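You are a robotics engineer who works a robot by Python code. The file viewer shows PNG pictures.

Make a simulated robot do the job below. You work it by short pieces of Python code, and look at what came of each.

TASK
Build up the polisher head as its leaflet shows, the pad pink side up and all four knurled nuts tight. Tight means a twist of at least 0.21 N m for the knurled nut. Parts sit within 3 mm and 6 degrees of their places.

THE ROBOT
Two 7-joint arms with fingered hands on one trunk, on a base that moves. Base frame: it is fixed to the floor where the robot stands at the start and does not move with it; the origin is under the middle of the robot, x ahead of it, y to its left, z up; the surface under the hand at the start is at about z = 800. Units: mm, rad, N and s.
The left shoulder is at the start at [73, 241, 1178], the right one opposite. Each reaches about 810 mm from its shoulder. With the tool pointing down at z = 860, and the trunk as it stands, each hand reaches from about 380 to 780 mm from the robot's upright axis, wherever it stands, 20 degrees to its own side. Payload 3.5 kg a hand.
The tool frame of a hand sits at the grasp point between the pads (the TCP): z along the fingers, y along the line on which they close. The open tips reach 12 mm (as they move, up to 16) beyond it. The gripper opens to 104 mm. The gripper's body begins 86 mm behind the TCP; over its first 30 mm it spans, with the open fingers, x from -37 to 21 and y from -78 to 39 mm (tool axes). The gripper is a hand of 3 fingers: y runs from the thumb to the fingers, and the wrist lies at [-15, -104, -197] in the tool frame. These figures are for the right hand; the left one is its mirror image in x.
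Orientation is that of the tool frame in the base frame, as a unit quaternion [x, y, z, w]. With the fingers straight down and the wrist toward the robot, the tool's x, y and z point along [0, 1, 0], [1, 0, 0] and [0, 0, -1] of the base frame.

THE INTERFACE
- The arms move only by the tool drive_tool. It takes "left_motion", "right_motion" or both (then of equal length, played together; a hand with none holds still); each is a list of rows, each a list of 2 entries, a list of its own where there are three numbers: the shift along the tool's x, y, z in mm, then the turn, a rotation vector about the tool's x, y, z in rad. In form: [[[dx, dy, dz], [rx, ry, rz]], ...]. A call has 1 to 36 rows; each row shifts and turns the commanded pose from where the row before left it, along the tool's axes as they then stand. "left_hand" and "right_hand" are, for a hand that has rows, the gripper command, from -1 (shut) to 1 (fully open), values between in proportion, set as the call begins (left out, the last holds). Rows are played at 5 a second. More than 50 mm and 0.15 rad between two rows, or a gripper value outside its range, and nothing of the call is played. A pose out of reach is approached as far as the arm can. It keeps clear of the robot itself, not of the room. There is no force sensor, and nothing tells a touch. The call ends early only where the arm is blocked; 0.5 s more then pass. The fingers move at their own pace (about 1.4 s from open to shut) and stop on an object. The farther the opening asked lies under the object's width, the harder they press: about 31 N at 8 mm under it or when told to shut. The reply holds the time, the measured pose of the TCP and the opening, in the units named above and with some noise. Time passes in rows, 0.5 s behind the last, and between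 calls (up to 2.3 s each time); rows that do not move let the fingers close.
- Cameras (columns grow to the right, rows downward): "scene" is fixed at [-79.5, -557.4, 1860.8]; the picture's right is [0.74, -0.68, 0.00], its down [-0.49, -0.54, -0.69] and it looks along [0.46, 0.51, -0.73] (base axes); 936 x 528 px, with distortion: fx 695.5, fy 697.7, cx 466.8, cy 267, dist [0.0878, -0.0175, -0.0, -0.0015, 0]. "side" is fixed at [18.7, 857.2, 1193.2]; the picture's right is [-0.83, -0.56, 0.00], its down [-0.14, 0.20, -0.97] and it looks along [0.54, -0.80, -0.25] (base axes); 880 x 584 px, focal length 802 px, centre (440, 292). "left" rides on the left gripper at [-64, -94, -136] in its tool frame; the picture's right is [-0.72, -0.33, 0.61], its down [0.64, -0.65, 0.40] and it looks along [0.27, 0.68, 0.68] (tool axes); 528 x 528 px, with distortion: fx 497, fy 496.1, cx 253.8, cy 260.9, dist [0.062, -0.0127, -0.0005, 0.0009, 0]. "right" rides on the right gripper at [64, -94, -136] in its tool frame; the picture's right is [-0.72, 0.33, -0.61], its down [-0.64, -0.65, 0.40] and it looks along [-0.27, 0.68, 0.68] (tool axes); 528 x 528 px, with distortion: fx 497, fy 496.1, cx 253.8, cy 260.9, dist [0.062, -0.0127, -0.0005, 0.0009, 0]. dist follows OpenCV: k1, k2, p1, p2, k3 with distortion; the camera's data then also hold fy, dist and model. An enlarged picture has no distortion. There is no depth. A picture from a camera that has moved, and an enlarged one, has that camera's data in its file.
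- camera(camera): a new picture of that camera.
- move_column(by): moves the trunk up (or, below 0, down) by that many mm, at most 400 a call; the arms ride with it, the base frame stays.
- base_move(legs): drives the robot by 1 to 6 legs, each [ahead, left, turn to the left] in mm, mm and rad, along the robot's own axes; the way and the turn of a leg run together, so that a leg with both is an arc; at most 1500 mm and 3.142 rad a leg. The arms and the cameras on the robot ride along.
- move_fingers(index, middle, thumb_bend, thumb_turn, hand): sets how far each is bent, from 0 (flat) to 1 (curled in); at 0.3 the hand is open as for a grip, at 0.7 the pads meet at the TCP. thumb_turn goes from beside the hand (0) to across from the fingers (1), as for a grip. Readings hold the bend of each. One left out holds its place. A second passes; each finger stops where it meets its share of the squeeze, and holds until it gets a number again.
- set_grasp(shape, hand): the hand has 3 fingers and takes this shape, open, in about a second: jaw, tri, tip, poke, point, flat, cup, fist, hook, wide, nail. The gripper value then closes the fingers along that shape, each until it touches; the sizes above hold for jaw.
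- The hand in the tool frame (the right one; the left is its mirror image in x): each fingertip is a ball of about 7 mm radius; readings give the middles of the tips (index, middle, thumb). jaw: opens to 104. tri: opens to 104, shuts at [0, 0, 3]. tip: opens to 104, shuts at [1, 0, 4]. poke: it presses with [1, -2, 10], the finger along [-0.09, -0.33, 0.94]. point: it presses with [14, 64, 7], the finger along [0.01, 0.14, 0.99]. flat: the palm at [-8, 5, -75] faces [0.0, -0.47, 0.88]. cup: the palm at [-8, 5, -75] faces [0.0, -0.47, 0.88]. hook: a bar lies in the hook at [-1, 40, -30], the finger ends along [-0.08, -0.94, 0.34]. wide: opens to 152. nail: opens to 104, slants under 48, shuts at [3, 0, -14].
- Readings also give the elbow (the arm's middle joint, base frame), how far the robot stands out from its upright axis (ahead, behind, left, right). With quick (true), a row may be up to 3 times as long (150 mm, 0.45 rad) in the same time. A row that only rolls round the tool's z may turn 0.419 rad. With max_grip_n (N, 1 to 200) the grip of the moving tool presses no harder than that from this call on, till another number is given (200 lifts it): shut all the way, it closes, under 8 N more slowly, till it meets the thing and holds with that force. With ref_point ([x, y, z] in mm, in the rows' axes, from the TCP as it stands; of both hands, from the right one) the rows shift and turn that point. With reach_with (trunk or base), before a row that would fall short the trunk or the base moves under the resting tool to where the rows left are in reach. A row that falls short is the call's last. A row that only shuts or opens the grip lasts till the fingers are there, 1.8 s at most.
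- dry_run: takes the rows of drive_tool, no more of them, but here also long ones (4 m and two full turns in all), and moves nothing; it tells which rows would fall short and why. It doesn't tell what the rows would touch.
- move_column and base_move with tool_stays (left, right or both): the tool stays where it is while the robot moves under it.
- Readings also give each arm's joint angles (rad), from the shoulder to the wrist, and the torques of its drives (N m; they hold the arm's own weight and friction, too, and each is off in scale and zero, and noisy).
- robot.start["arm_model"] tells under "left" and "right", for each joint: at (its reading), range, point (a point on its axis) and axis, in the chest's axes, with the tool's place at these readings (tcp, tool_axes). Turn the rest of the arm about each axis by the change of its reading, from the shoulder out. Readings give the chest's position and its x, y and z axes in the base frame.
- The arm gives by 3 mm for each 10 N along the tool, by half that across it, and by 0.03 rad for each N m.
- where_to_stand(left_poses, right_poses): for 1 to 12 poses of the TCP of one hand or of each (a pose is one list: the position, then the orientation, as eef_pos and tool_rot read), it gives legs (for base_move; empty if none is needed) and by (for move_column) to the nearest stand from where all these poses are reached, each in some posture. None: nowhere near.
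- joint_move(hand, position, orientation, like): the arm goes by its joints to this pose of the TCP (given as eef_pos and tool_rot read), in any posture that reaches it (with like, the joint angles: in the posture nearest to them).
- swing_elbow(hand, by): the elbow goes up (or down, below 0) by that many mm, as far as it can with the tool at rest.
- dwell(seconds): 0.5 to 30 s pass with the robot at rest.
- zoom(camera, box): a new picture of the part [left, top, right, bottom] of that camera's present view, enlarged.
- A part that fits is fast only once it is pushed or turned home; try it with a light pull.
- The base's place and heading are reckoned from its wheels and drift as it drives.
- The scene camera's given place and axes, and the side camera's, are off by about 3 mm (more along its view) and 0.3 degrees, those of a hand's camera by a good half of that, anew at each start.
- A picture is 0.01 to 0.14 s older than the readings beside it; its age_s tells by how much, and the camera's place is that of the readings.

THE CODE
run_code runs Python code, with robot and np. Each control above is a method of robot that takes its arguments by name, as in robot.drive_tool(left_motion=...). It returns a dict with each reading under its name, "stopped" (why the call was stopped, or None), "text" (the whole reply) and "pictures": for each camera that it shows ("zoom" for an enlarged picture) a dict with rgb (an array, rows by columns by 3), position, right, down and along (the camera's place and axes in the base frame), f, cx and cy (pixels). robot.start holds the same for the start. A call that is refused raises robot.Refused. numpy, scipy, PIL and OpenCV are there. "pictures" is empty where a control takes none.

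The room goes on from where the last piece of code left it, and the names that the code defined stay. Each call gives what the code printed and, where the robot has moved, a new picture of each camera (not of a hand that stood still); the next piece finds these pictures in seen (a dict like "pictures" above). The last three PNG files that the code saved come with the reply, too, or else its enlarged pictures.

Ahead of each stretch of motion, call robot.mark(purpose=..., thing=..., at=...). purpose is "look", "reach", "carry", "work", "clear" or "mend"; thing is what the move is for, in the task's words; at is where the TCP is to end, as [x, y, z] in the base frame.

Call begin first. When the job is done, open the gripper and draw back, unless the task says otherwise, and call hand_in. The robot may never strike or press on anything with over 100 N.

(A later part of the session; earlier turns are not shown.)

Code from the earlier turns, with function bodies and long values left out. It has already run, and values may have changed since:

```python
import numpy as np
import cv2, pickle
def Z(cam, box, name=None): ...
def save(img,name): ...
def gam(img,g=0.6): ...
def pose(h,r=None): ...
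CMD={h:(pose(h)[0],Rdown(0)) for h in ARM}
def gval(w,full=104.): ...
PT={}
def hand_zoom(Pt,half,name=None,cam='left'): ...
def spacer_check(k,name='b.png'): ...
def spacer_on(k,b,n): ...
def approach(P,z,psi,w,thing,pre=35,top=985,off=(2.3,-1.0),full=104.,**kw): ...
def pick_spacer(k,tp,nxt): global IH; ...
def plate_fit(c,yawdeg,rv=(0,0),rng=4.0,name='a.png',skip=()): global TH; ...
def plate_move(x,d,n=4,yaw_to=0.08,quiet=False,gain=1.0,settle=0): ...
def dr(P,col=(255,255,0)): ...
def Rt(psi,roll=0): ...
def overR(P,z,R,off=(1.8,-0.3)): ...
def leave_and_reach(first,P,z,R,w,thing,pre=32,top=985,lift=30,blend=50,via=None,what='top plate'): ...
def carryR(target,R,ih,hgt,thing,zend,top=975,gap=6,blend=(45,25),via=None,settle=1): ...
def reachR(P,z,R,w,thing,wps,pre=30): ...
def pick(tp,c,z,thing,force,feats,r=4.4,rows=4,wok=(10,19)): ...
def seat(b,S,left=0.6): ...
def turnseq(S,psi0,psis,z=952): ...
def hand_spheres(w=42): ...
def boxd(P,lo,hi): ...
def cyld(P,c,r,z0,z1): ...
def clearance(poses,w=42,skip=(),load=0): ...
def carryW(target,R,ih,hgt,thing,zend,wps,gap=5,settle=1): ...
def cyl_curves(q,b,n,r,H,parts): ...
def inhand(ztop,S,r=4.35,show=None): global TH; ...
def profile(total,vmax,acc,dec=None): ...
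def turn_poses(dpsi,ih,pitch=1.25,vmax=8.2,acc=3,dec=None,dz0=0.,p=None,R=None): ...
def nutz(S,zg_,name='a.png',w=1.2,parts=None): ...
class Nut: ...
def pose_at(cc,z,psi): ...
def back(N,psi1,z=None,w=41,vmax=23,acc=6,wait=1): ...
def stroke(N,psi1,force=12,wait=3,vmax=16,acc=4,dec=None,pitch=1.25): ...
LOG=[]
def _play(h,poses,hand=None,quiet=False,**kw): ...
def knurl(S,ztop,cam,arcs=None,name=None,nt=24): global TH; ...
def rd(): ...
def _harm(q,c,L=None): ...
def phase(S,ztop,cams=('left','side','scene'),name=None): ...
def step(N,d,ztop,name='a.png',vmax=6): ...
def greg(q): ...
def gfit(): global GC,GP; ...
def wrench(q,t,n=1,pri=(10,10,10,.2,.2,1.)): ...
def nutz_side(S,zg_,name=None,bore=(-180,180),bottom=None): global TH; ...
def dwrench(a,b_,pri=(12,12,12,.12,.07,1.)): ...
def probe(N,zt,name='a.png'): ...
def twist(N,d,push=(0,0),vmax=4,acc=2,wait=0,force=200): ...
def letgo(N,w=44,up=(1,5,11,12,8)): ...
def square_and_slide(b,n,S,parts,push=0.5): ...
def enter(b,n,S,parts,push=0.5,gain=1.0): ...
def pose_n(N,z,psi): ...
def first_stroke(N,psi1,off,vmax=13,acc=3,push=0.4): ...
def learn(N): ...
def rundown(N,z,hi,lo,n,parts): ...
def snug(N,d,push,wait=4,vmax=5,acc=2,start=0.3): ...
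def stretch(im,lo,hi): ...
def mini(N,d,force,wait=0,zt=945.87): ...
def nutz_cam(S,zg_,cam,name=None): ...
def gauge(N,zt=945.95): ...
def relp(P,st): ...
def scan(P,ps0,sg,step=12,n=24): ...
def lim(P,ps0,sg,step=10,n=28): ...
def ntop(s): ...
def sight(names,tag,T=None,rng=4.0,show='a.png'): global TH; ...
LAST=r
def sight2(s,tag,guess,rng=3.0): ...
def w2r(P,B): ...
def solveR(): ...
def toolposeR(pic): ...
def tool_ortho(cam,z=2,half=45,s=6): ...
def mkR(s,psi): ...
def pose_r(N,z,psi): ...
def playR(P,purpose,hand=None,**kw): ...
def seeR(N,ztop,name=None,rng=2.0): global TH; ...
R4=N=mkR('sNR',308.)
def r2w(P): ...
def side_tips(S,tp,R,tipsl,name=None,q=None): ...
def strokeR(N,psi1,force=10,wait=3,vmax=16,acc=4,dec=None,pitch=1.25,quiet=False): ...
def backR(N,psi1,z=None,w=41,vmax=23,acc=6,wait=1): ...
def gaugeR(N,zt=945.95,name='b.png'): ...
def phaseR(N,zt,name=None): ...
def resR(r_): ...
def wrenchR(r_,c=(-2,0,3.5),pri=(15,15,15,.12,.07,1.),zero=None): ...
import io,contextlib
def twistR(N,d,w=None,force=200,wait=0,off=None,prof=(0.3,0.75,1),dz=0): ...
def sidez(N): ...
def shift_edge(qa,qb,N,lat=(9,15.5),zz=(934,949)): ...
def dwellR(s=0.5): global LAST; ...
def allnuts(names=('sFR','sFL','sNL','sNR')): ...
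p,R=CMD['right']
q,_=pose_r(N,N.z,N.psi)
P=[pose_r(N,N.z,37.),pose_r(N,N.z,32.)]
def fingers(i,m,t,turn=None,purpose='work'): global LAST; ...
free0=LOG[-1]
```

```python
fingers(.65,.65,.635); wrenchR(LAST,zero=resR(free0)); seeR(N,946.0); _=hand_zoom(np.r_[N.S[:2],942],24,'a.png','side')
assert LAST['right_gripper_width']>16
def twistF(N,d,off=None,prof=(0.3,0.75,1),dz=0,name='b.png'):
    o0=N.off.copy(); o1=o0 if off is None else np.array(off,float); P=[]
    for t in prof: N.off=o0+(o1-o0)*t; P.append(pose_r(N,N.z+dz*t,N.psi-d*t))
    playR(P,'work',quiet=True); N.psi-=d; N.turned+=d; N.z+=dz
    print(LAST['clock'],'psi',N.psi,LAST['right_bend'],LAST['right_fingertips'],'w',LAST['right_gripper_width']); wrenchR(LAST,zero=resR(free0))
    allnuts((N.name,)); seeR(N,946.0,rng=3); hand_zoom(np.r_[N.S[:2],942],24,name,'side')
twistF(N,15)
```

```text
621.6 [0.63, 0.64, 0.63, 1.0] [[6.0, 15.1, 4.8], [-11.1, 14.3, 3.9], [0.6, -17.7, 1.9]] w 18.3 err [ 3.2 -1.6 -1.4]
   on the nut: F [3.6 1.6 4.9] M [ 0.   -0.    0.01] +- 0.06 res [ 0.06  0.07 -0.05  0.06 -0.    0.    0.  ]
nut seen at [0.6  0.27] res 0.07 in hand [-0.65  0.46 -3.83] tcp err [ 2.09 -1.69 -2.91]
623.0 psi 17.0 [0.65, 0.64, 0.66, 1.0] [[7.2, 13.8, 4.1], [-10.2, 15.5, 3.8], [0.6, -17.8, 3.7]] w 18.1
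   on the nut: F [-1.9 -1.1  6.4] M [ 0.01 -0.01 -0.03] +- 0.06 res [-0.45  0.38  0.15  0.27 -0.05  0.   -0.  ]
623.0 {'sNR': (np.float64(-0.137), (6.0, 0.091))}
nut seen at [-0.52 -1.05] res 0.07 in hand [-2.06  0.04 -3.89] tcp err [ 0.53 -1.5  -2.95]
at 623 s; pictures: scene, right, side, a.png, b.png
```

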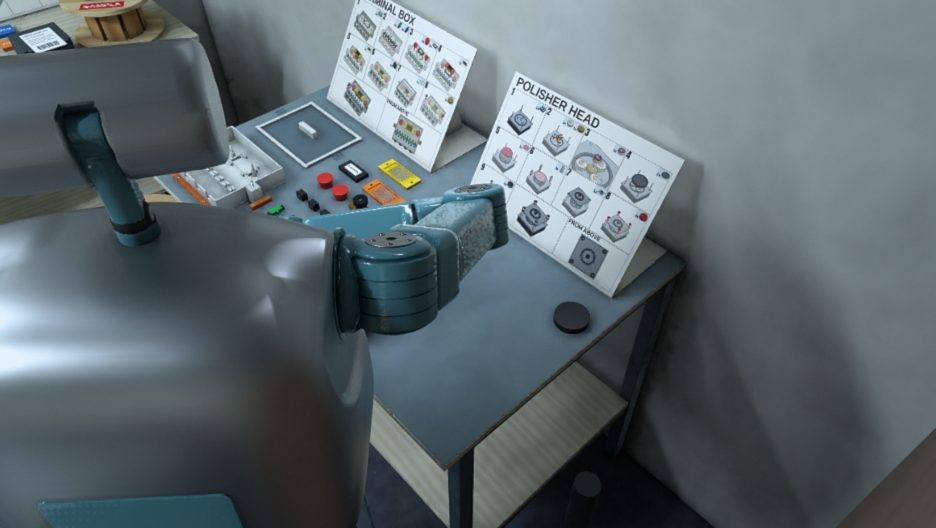

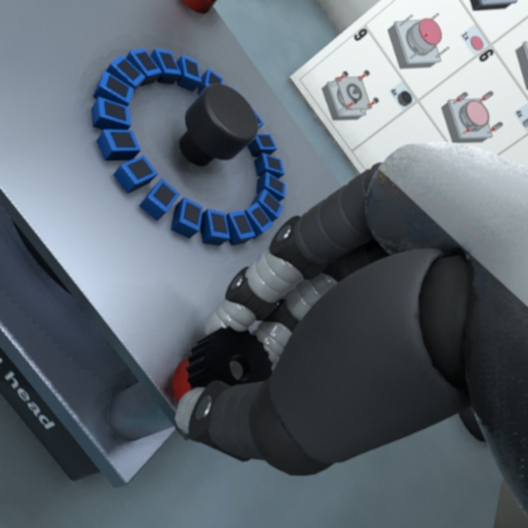

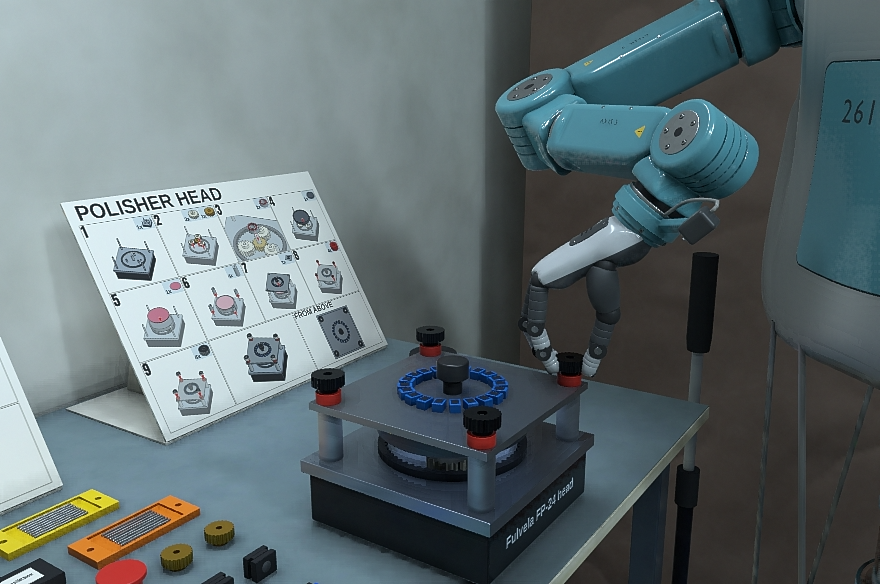

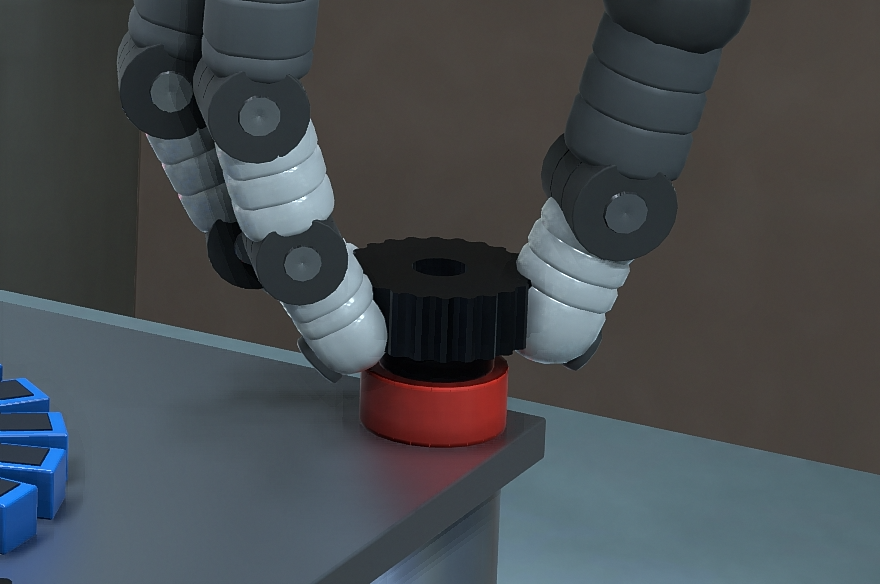

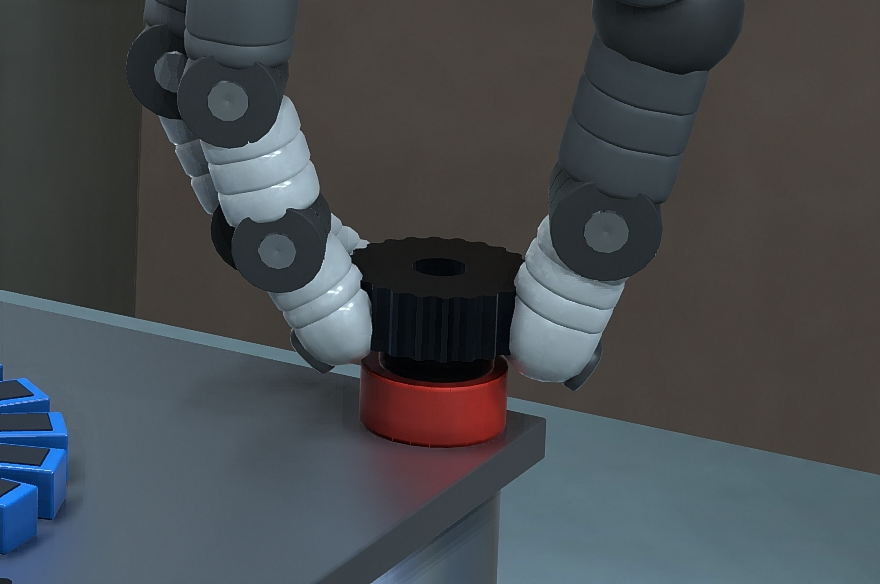

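```python
twistF(N,22,prof=(0.2,0.5,0.8,1)); print(phaseR(N,945.95)); allnuts(('sFR','sFL','sNL'))
```

```text
624.3 psi -5.0 [0.64, 0.65, 0.62, 1.0] [[5.0, 14.3, 5.5], [-10.5, 14.9, 4.1], [0.9, -18.3, 3.5]] w 18.3
   on the nut: F [ 4.2 -0.5  6.1] M [ 0.04 -0.01 -0.07] +- 0.06 res [ 0.65 -0.59 -0.57  0.17  0.    0.    0.01]
624.3 {'sNR': (np.float64(-0.132), (6.4, 0.082))}
nut seen at [-0.25  0.99] res 0.05 in hand [-1.86 -1.3  -4.68] tcp err [ 2.1   0.34 -3.68]
(6.9, 0.08)
624.3 {'sFR': (np.float64(-0.271), (13.0, 0.175)), 'sFL': (np.float64(-0.266), (12.6, 0.172)), 'sNL': (np.float64(-0.12), (10.0, 0.18))}
at 624 s; pictures: scene, right, side, b.png
```

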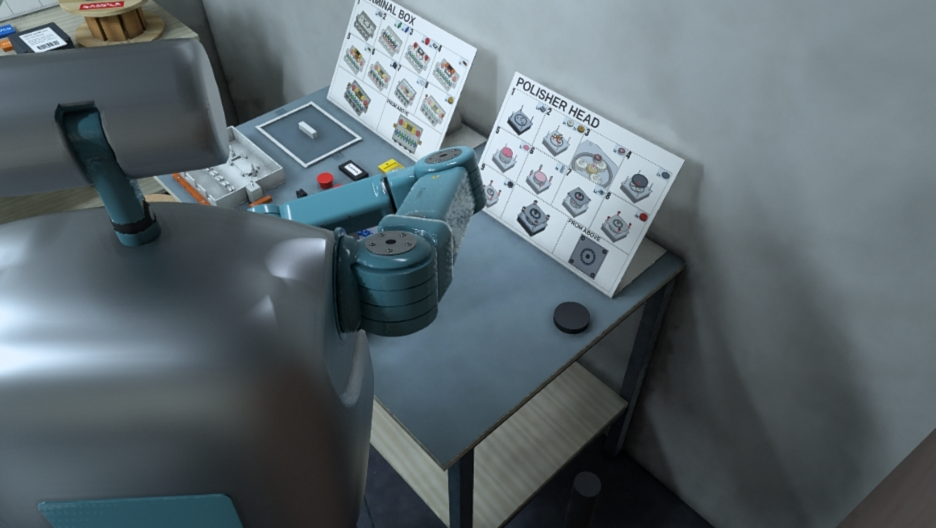

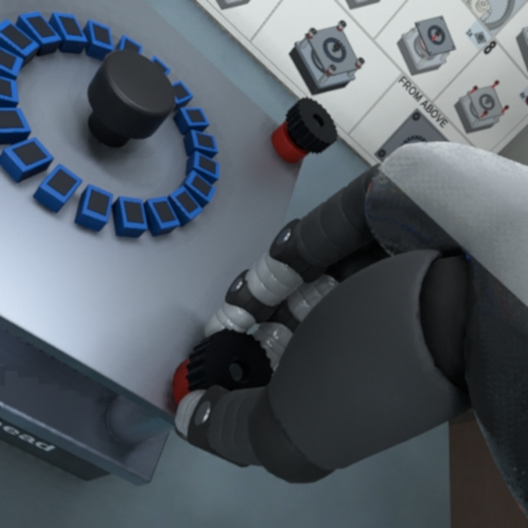

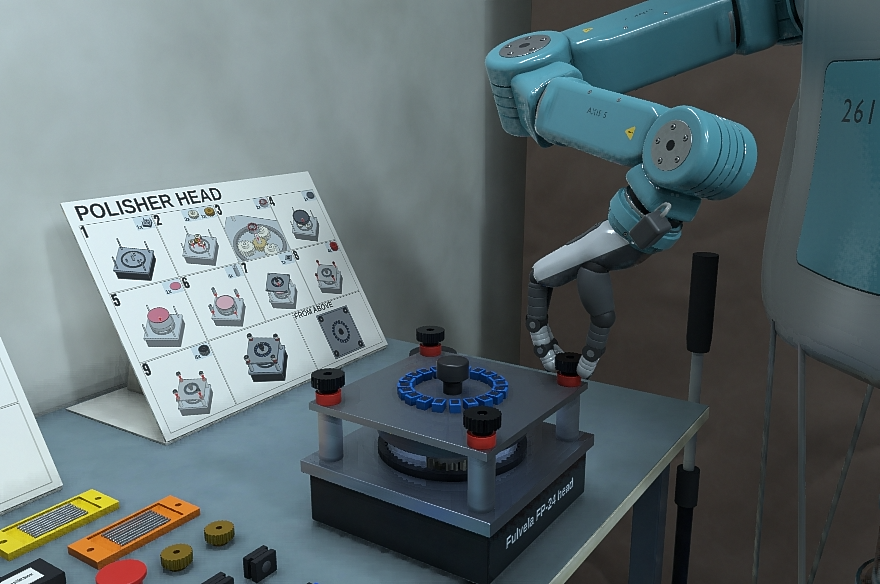

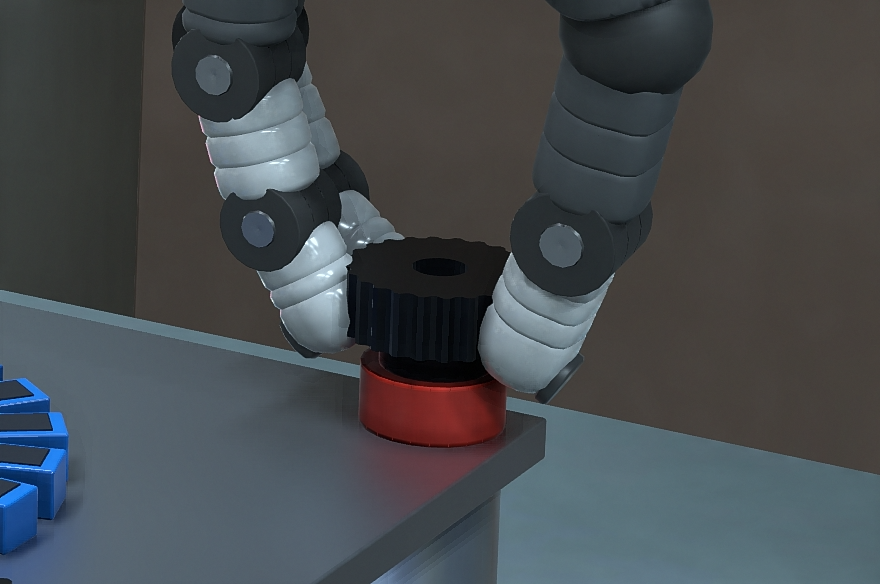

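```python
N.err={178.:np.array([1.1,-.2,-2.8]),50.:np.array([1.4,-.9,-2.3]),-14.:np.array([1.3,-.7,-2.5])}; N.off=np.array([-1.2,0.]); N.z=946.0-2.8
backR(N,175.,wait=1,w=38); free0=LOG[-1]; a0=allnuts(('sNR',)); seeR(N,946.1)
fingers(.655,.655,.64)
def spinR(N,d,vmax=23.5,acc=8,dec=None,**kw):
    P=[pose_r(N,N.z,N.psi+x) for x in profile(-d,vmax,acc,dec)]; playR(P,'work',quiet=True,**kw); N.psi-=d; N.turned+=d
    print(LAST['clock'],'psi',N.psi,LAST['right_bend'],LAST['right_fingertips'],'w',LAST['right_gripper_width']); wrenchR(LAST)
spinR(N,165); a1=allnuts(); seeR(N,946.0,rng=3); _=hand_zoom(np.r_[N.S[:2],942],24,'b.png','side')
```

```text
right t 628.4 pos [315.9 196.  943.9] err [ 1.97 -0.76 -2.09] yaw 175.7 roterr(mrad) [ 0.   0.  12.3] w 35.2 stopped None
   q [1.576, 0.658, -1.981, 1.758, 2.142, -0.929, -1.442] tq [9.08, 0.29, 7.48, 1.66, 0.61, -0.04, 0.02] tips [[6.2, 25.4, 4.1], [-10.8, 25.5, 4.0], [0.1, -26.8, 3.3]] chest [16.6, 19.2, 1290.6]
628.4 {'sNR': (np.float64(-0.078), (6.8, 0.157))}
nut seen at [-1.04 -0.37] res 0.04 in hand [-1.2   0.97 -3.27] tcp err [ 1.06 -0.66 -3.15]
629.6 [0.64, 0.65, 0.64, 1.0] [[6.3, 15.0, 3.4], [-11.2, 13.8, 4.1], [0.2, -16.7, 3.2]] w 17.4 err [ 3.1  1.3 -1.6]
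632.4 psi 10.0 [0.64, 0.63, 0.65, 1.0] [[6.6, 13.7, 4.3], [-9.5, 14.6, 5.7], [0.7, -16.2, 2.9]] w 16.0
   on the nut: F [-2.8 -0.5  3.8] M [-0.04  0.03  0.05] +- 0.06 res [-0.32 -0.32  0.61 -0.71  0.06 -0.01 -0.01]
632.4 {'sFR': (np.float64(-0.266), (13.5, 0.168)), 'sFL': (np.float64(-0.265), (13.6, 0.168)), 'sNL': (np.float64(-0.119), (10.0, 0.179)), 'sNR': (np.float64(-0.121), (7.9, 0.074))}
nut seen at [ 0.85 -1.5 ] res 0.09 in hand [-2.83  0.66 -2.8 ] tcp err [ 1.24 -0.8  -2.44]
at 632 s; pictures: scene, right, side, b.png
```

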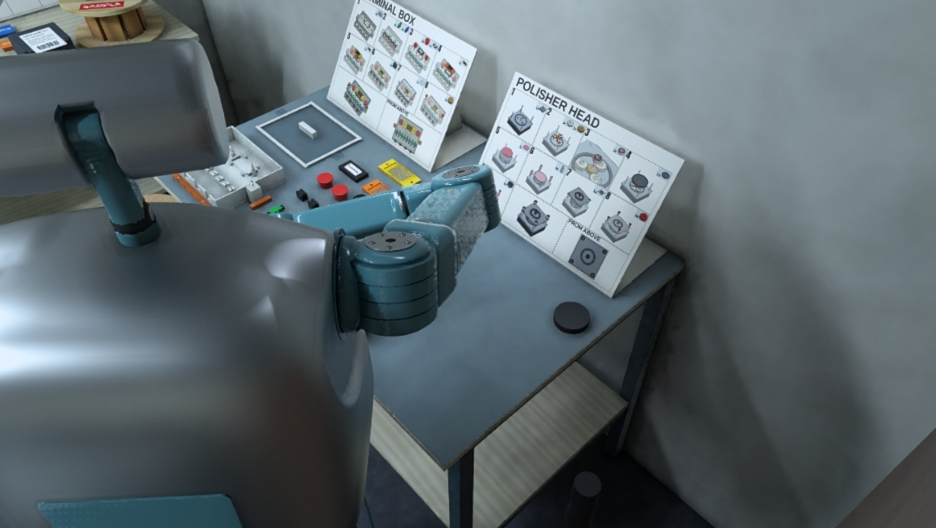

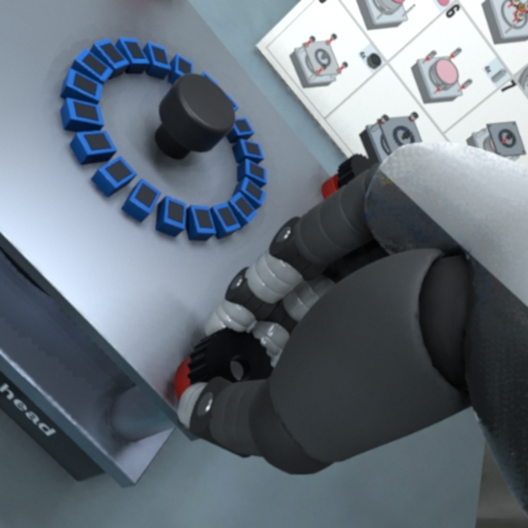

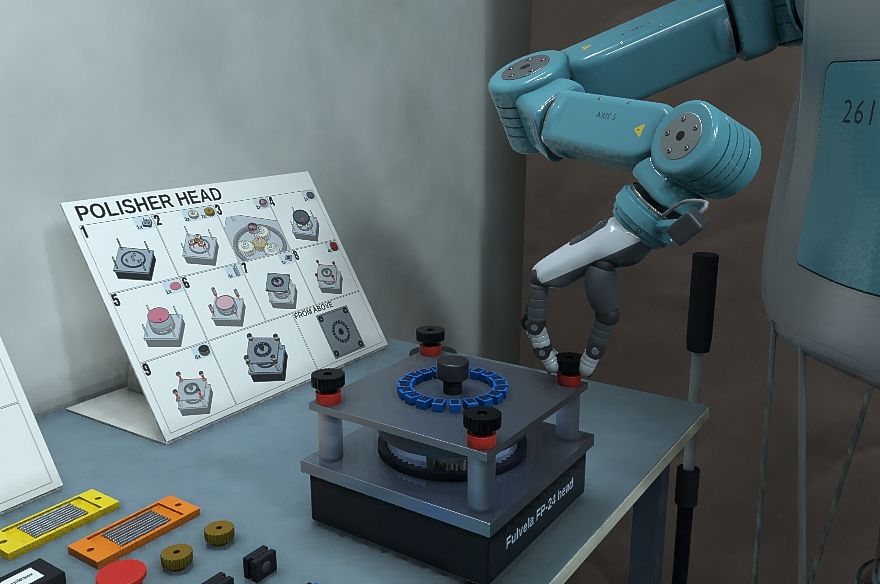

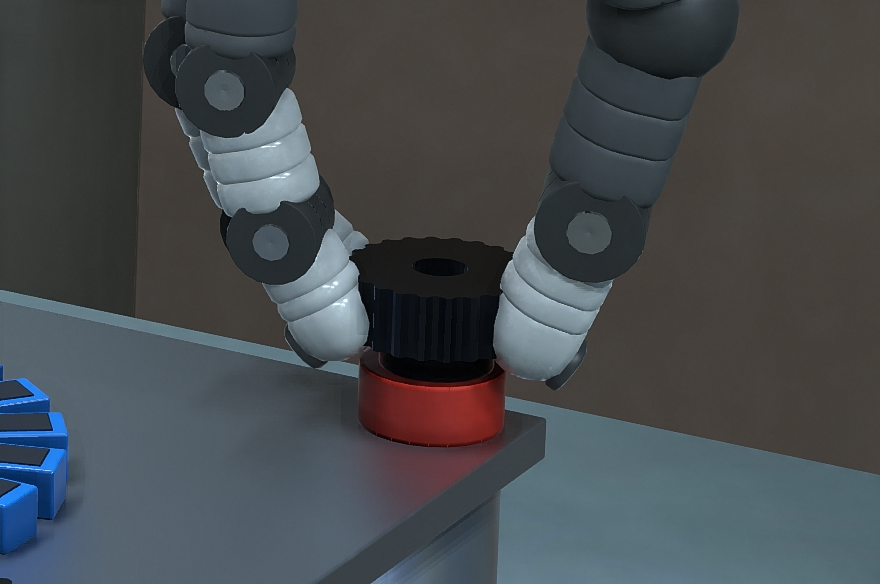

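```python
ph0=phaseR(N,945.98,'a.png'); s0=phase(N.S,945.98,cams=('side',))
twistF(N,7,prof=(0.5,1)); print(ph0,s0,phaseR(N,945.98,'c.png'))
```

```text
633.4 psi 3.0 [0.65, 0.61, 0.68, 1.0] [[5.2, 13.4, 4.6], [-8.3, 15.8, 5.7], [-1.1, -16.3, 4.1]] w 15.8
   on the nut: F [-1.6  0.8  3.1] M [-0.07  0.04 -0.05] +- 0.06 res [-0.44  0.14  0.93 -0.94  0.08  0.   -0.01]
633.4 {'sNR': (np.float64(-0.125), (8.1, 0.089))}
nut seen at [-0.89 -0.34] res 0.06 in hand [-2.13 -0.4  -2.79] tcp err [ 0.8  -0.16 -2.45]
(0.5, 0.032) {'side': (8.0, 0.09)} (9.0, 0.073)
at 633 s; pictures: scene, right, side, a.png, b.png, c.png
```

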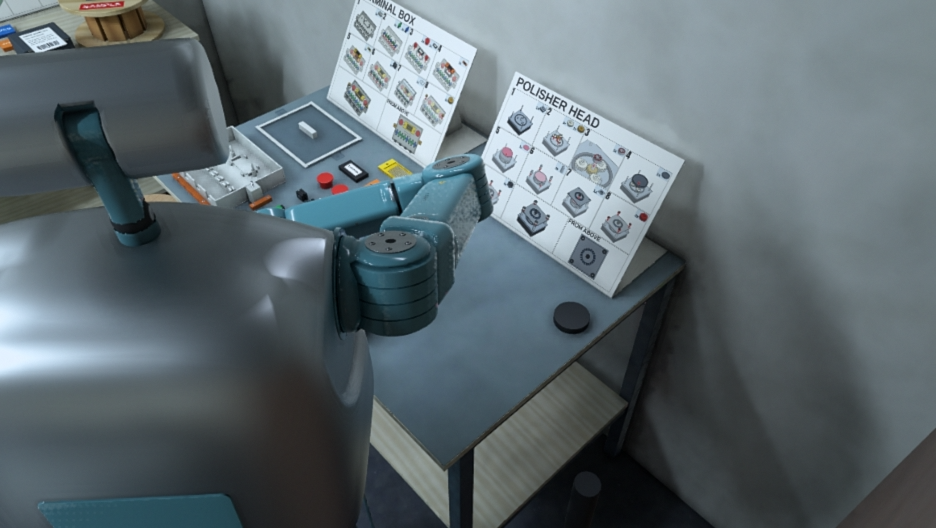

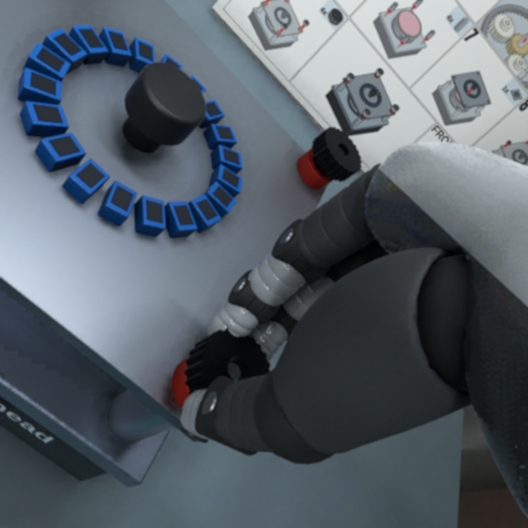

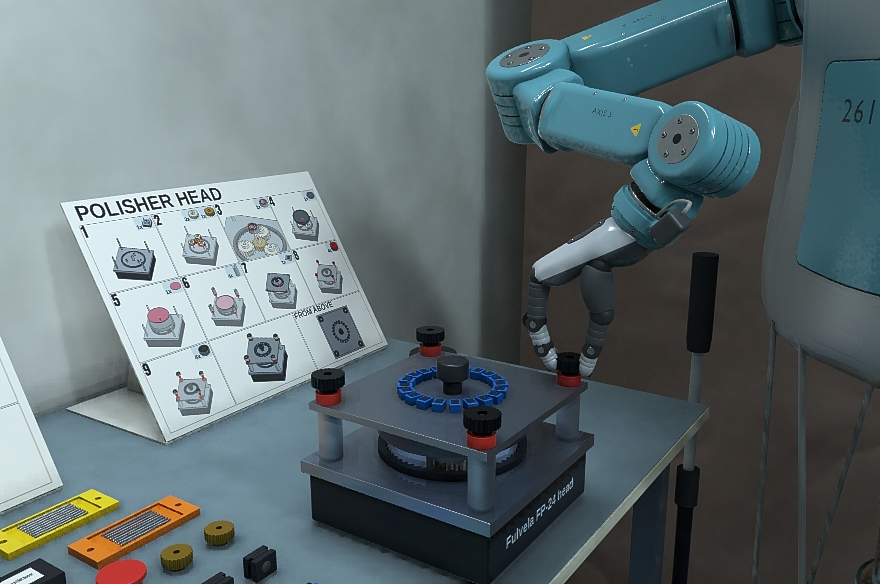

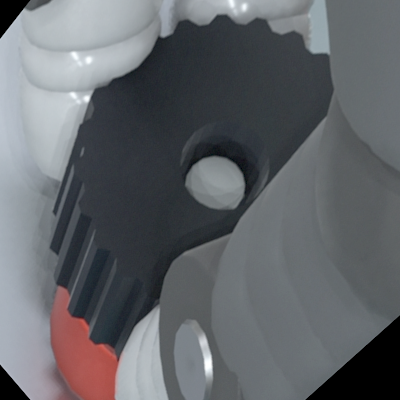

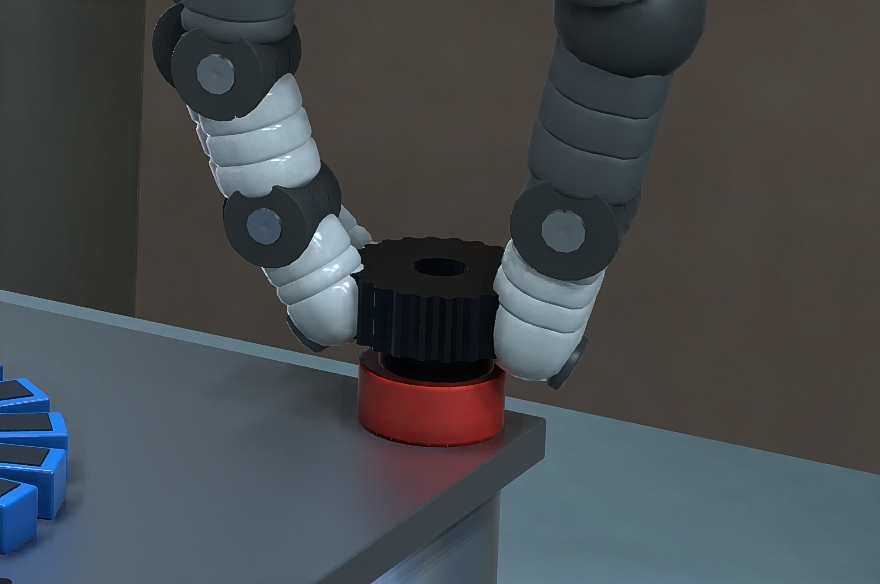

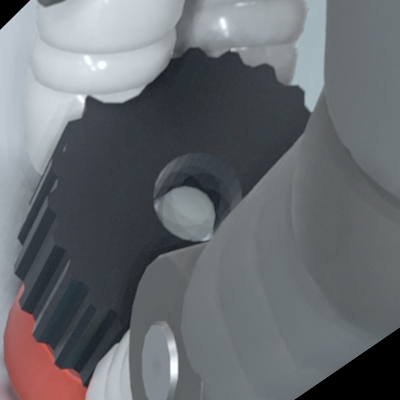

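```python
BOX={'gold':[150,510,250,576],'baseN':[470,490,610,583],'baseF':[295,440,395,530],'NR':[535,335,615,445],'knob':[400,345,510,418],'NL':[440,395,530,520]}
def snap(): return {k:Z('side',b) for k,b in BOX.items()}
sa=snap()
playR([CMD['right']]*2,'mend',hand=gval(38),quiet=True); free0=LOG[-1]; sb=snap(); allnuts()
def flow(a,b_):
    ga,gb=[cv2.GaussianBlur(np.log(x['rgb'].mean(2)+5).astype('f4'),(0,0),1.5) for x in (a,b_)]
    gy=cv2.Sobel(gb,cv2.CV_32F,0,1,ksize=3)/8; gx=cv2.Sobel(gb,cv2.CV_32F,1,0,ksize=3)/8; d=ga-gb; d=d-cv2.GaussianBlur(d,(0,0),12)
    B=lambda x:cv2.GaussianBlur(x,(0,0),9); v=-B(gy*d)/(B(gy*gy)+2e-5); return v,B(gy*gy)
ims=[]
for k in BOX:
    v,wg=flow(sa[k],sb[k]); v=v*650/sb[k]['f']; im=gam(sb[k]['rgb'],.7).astype(float)*.5
    im[...,0]+=np.clip(v/0.1,0,1)*160; im[...,2]+=np.clip(-v/0.1,0,1)*160; ims.append(cv2.resize(np.clip(im,0,255).astype('u1'),(440,292)))
    print(k,'mean down shift mm',round(float((v*wg).sum()/wg.sum()),3))
save(np.vstack([np.hstack(ims[:3]),np.hstack(ims[3:])]),'a.png')
for r_ in LOG[-22:]: print(r_['clock'],r_['right_gripper_width'],r_['left_eef_pos'],r_['left_joint torques'],r_['left_fingertips'][0],r_['left_gripper_width'])
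```

```text
634.2 {'sFR': (np.float64(-0.169), (13.6, 0.177)), 'sFL': (np.float64(-0.181), (13.9, 0.169)), 'sNL': (np.float64(-0.062), (10.0, 0.18)), 'sNR': (np.float64(-0.077), (7.9, 0.157))}
gold mean down shift mm -0.0
baseN mean down shift mm 0.0
baseF mean down shift mm -0.0
NR mean down shift mm 0.014
knob mean down shift mm 0.028
NL mean down shift mm 0.016
589.8 40.4 [-98.3, 599.1, 1112.8] [9.71, -4.22, 2.56, -1.06, 0.66, -0.22, 0.08] [-6.7, 28.2, 4.3] 42.6
592.3 7.7 [-99.4, 597.8, 1112.7] [10.48, -4.2, 2.62, -0.99, 0.62, -0.23, 0.12] [-6.7, 28.2, 4.3] 42.6
594.5 39.2 [-98.9, 597.5, 1113.1] [10.01, -4.19, 2.8, -1.08, 0.62, -0.19, 0.09] [-6.7, 28.2, 4.3] 42.6
596.1 12.8 [-99.2, 597.6, 1112.8] [9.8, -4.32, 2.77, -1.05, 0.67, -0.18, 0.08] [-6.7, 28.2, 4.3] 42.6
597.9 41.5 [-98.9, 597.5, 1113.1] [9.91, -4.43, 2.85, -1.04, 0.64, -0.2, 0.08] [-6.7, 28.2, 4.3] 42.6
599.8 12.5 [-99.5, 596.0, 1113.1] [9.91, -4.16, 2.65, -1.13, 0.62, -0.22, 0.07] [-6.7, 28.2, 4.3] 42.6
600.4 13.4 [-99.5, 596.0, 1113.2] [9.82, -4.39, 2.59, -0.91, 0.64, -0.18, 0.06] [-6.7, 28.2, 4.3] 42.6
602.1 12.7 [-99.4, 596.7, 1112.1] [9.99, -4.22, 2.54, -1.14, 0.6, -0.22, 0.07] [-6.7, 28.2, 4.3] 42.6
609.0 12.9 [-99.0, 595.7, 1113.0] [9.86, -4.37, 2.6, -1.25, 0.64, -0.19, 0.07] [-6.7, 28.2, 4.3] 42.6
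611.4 39.4 [-98.7, 597.3, 1114.0] [9.66, -4.35, 2.71, -1.04, 0.61, -0.19, 0.08] [-6.7, 28.2, 4.3] 42.6
612.2 39.4 [-98.8, 597.4, 1113.8] [10.19, -4.47, 2.74, -0.87, 0.64, -0.21, 0.09] [-6.7, 28.2, 4.3] 42.6
613.5 8.1 [-98.3, 596.9, 1114.1] [9.84, -4.34, 2.68, -1.07, 0.64, -0.19, 0.09] [-6.7, 28.2, 4.3] 42.6
618.3 37.9 [-98.7, 597.3, 1114.0] [9.66, -4.26, 2.66, -1.0, 0.64, -0.2, 0.07] [-6.7, 28.2, 4.3] 42.6
620.1 23.3 [-98.7, 597.2, 1113.9] [9.98, -4.32, 2.8, -1.04, 0.63, -0.22, 0.08] [-6.7, 28.2, 4.3] 42.6
621.6 18.3 [-98.7, 596.9, 1114.1] [9.9, -4.19, 2.67, -0.92, 0.64, -0.19, 0.09] [-6.7, 28.2, 4.3] 42.6
623.0 18.1 [-98.8, 597.4, 1113.7] [9.88, -4.47, 2.8, -1.07, 0.68, -0.24, 0.08] [-6.7, 28.2, 4.3] 42.6
624.3 18.3 [-98.7, 597.0, 1114.1] [9.82, -4.53, 2.61, -0.88, 0.63, -0.2, 0.07] [-6.7, 28.2, 4.3] 42.6
628.4 35.2 [-98.6, 597.2, 1114.0] [9.76, -4.75, 2.54, -0.95, 0.63, -0.2, 0.07] [-6.7, 28.2, 4.3] 42.6
629.6 17.4 [-99.0, 597.5, 1113.7] [9.81, -4.28, 2.73, -1.09, 0.65, -0.18, 0.09] [-6.7, 28.2, 4.3] 42.6
632.4 16.0 [-99.0, 597.3, 1113.8] [10.32, -3.85, 2.68, -0.88, 0.64, -0.2, 0.1] [-6.7, 28.2, 4.3] 42.6
633.4 15.8 [-98.9, 597.4, 1113.7] [10.2, -4.4, 2.82, -1.01, 0.64, -0.25, 0.09] [-6.7, 28.2, 4.3] 42.6
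634.2 37.2 [-98.7, 597.3, 1114.0] [9.92, -4.06, 2.66, -0.88, 0.64, -0.21, 0.06] [-6.7, 28.2, 4.3] 42.6
at 634 s; pictures: scene, right, side, a.png
```

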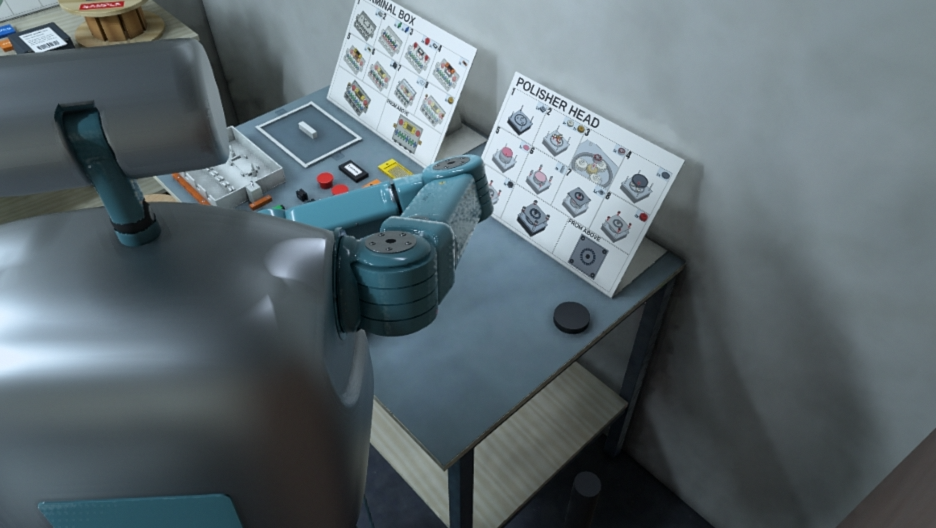

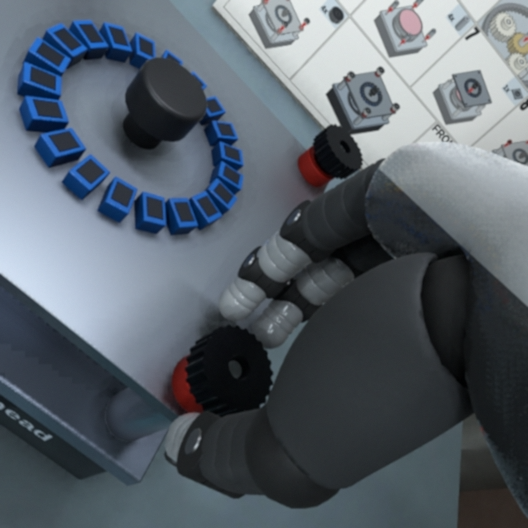

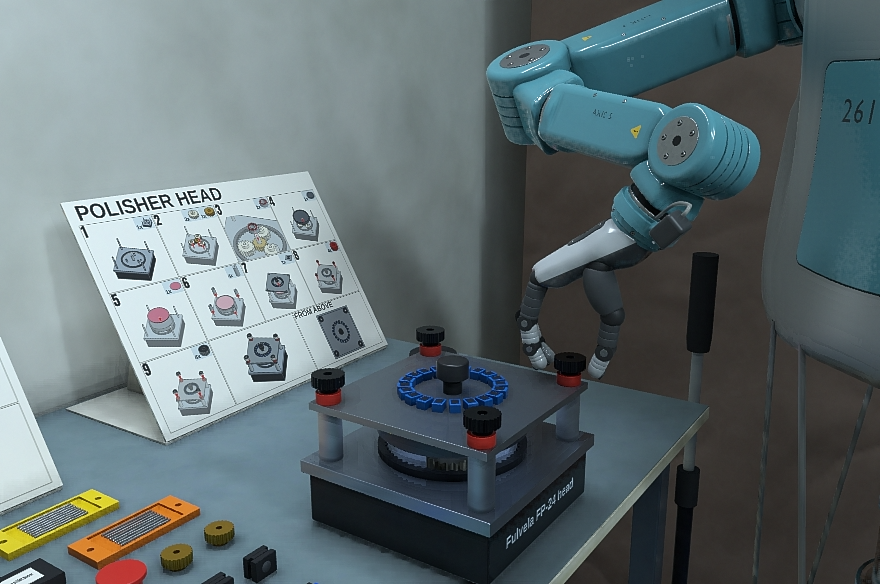

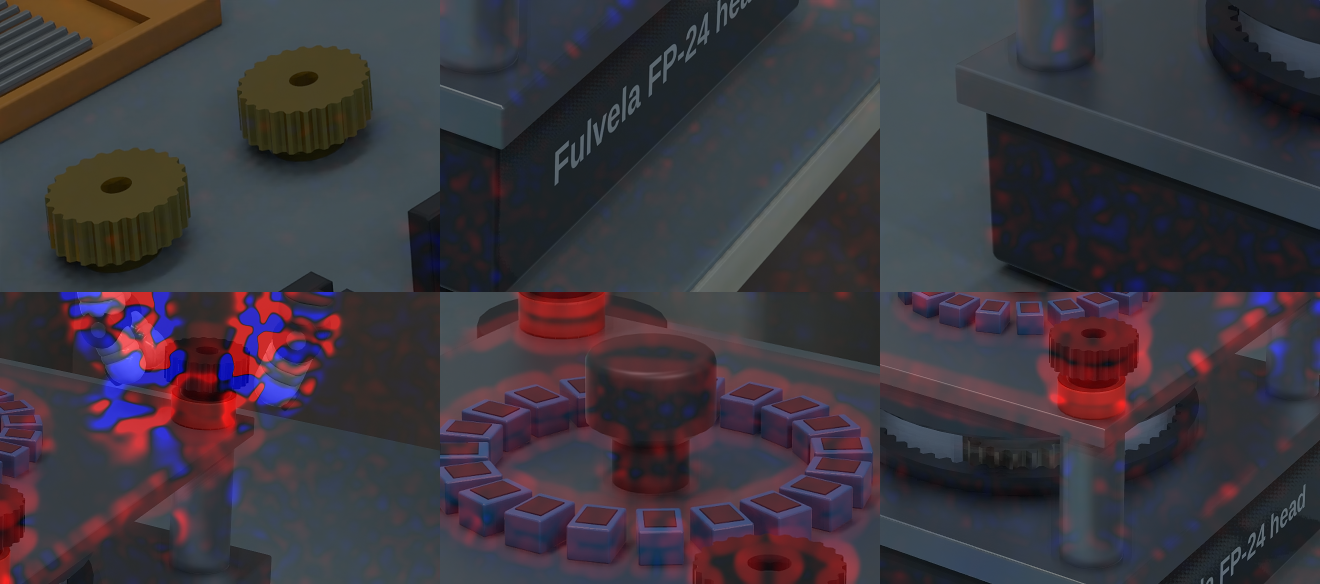

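```python
print(LAST['right_bend']); seeR(N,946.1); wrenchR(LAST)
fingers(.665,.665,.55); wrenchR(LAST,zero=resR(free0)); allnuts(('sFR','sNR')); seeR(N,946.0,rng=3); _=hand_zoom(np.r_[N.S[:2],942],24,'a.png','side')
twistF(N,0,off=(2.5,0),prof=(0.5,1)); allnuts(('sFR',))
```

```text
[0.55, 0.55, 0.55, 1.0]
nut seen at [-0.58  0.48] res 0.05 in hand [-1.47 -0.5  -4.57] tcp err [ 1.26 -0.01 -4.13]
   on the nut: F [-0.2 -0.8 -1. ] M [-0.02  0.03 -0.02] +- 0.06 res [ 0.58 -0.59  0.03 -0.8   0.09  0.01 -0.  ]
635.5 [0.66, 0.65, 0.55, 1.0] [[5.0, 12.8, 3.7], [-11.9, 12.9, 4.3], [-0.6, -27.2, 2.7]] w 25.0 err [ 3.6  1.2 -1.1]
   on the nut: F [-2.4 -3.7  3.2] M [ 0.07 -0.01  0.04] +- 0.06 res [-1.01 -0.38  0.14  0.15 -0.11 -0.07  0.  ]
635.5 {'sFR': (np.float64(-0.28), (13.7, 0.168)), 'sNR': (np.float64(-0.129), (8.0, 0.123))}
nut seen at [-0.83  0.1 ] res 0.07 in hand [-2.32 -1.24 -3.24] tcp err [ 1.69  0.51 -2.9 ]
636.5 psi 3.0 [0.64, 0.66, 0.55, 1.0] [[5.5, 14.4, 4.0], [-11.4, 12.0, 3.2], [-0.6, -27.2, 2.7]] w 26.2
   on the nut: F [ 1.4 -4.2  1.6] M [ 0.05 -0.02 -0.02] +- 0.06 res [-0.3  -0.24 -0.2   0.34 -0.06 -0.04  0.  ]
636.5 {'sNR': (np.float64(-0.12), (8.7, 0.125))}
nut seen at [ 0.49 -0.83] res 0.07 in hand [ 3.5  -1.6  -3.87] tcp err [ 3.52 -2.51 -3.48]
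636.5 {'sFR': (np.float64(-0.286), (14.1, 0.174))}
at 637 s; pictures: scene, right, side, a.png, b.png
```

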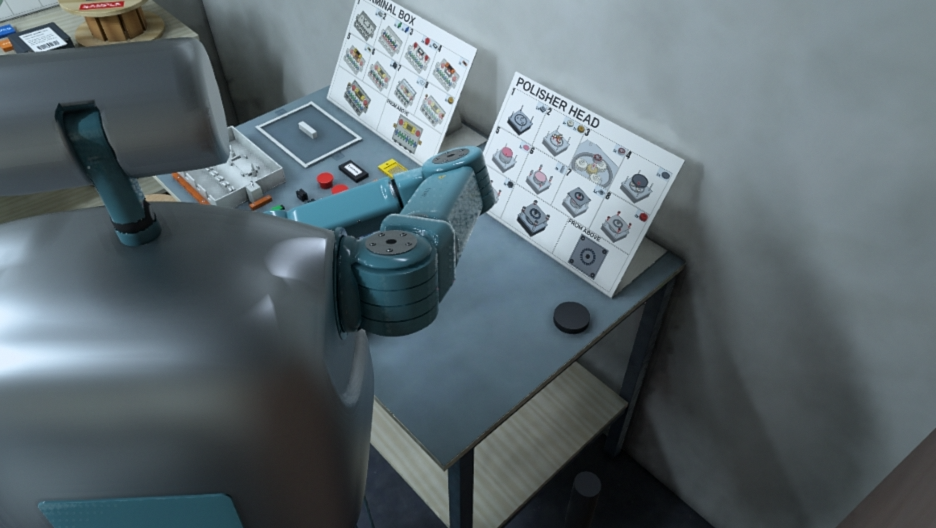

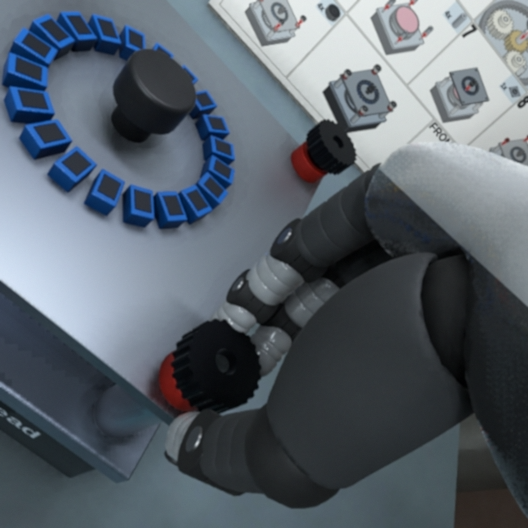

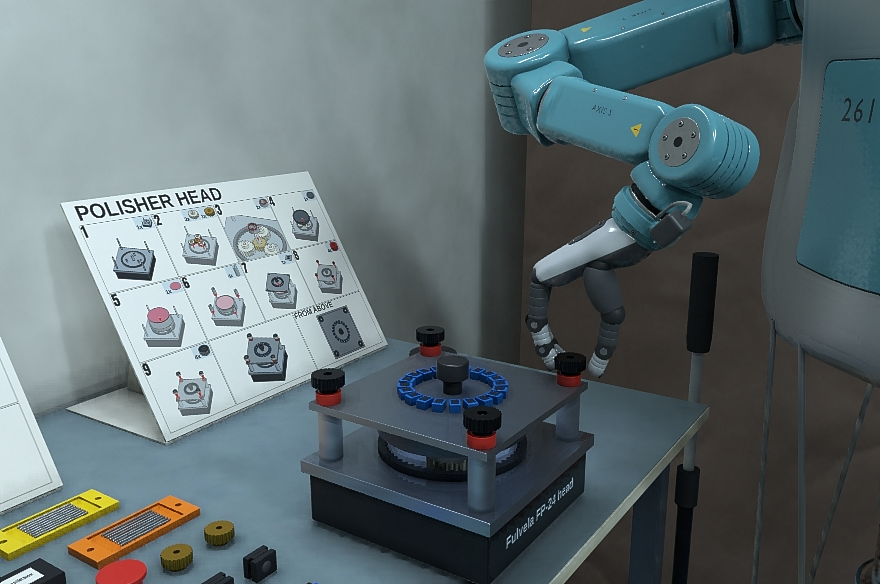

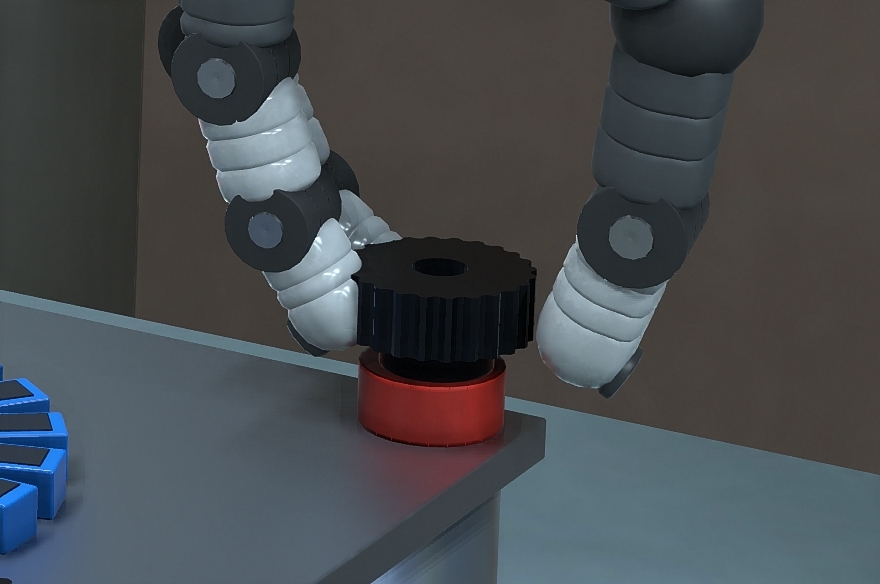

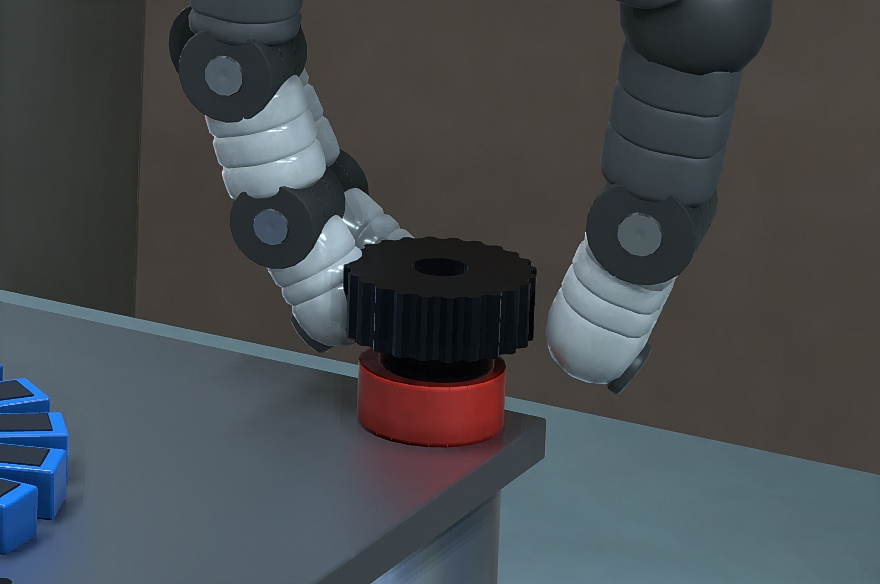

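```python
N.off=np.array([-1.0,0.]); N.err={178.:np.array([1.3,-.2,-3.0]),50.:np.array([1.5,-.8,-2.6]),-14.:np.array([1.5,-.6,-3.0])}; N.z=946.0-4.5
backR(N,200.,wait=2,w=38); free0=LOG[-1]; a0=allnuts(('sNR',)); seeR(N,946.1)
def spinG(N,d,force,wait=3,vmax=23.5,acc=8,push=2.0,**kw):
    o0=N.off.copy(); P=[pose_r(N,N.z,N.psi)]*wait
    for k,x in enumerate(profile(-d,vmax,acc)): N.off=o0+[push*min(1,(k+1)/3),0]; P.append(pose_r(N,N.z,N.psi+x))
    playR(P,'work',hand=-1,max_grip_n=force,quiet=True,**kw); N.psi-=d; N.turned+=d; N.off=o0
    print(LAST['clock'],'psi',N.psi,LAST['right_bend'],LAST['right_fingertips'],'w',LAST['right_gripper_width'],'err',pose('right')[0]-CMD['right'][0]); wrenchR(LAST)
spinG(N,187,13); _=hand_zoom(np.r_[N.S[:2],942],24,'b.png','side')
p,R=CMD['right']; q,_=pose_r(N,N.z+2,N.psi); playR([(p+[0,0,2],R),(q,R)],'work',hand=gval(38),quiet=True); N.z+=2; a1=allnuts()
```

```text
right t 641.0 pos [316.1 197.3 942.8] err [ 1.92  0.3  -1.7 ] yaw -159.2 roterr(mrad) [-9.5 -3.1 13.6] w 37.8 stopped None
   q [1.574, 0.496, -1.984, 1.593, 2.197, -1.196, -1.801] tq [10.51, 0.74, 6.74, 1.74, 0.49, -0.15, 0.06] tips [[5.9, 26.4, 3.8], [-10.8, 26.3, 4.4], [-0.6, -27.2, 2.7]] chest [17.1, 19.4, 1291.2]
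641.0 {'sNR': (np.float64(-0.075), (8.8, 0.151))}
nut seen at [ 0.32 -1.23] res 0.04 in hand [ 0.62 -1.56 -6.2 ] tcp err [-0.36 -0.52 -4.61]
646.0 psi 13.0 [0.71, 0.71, 0.78, 1.0] [[7.0, 6.8, 1.9], [-11.3, 2.3, 2.9], [1.3, 10.9, -6.0]] w 3.6 err [ 8.83  0.85 -1.23]
   on the nut: F [ -2.7 -15.7   1.7] M [0.05 0.04 0.02] +- 0.07 res [-0.96 -1.52  0.47 -1.28  0.01 -0.18 -0.01]
647.0 {'sFR': (np.float64(-0.266), (7.6, 0.045)), 'sFL': (np.float64(0.097), (1.1, 0.094)), 'sNL': (np.float64(-0.191), (9.7, 0.088)), 'sNR': (np.float64(-0.027), (5.7, 0.024))}
at 648 s; pictures: scene, right, side, b.png
```

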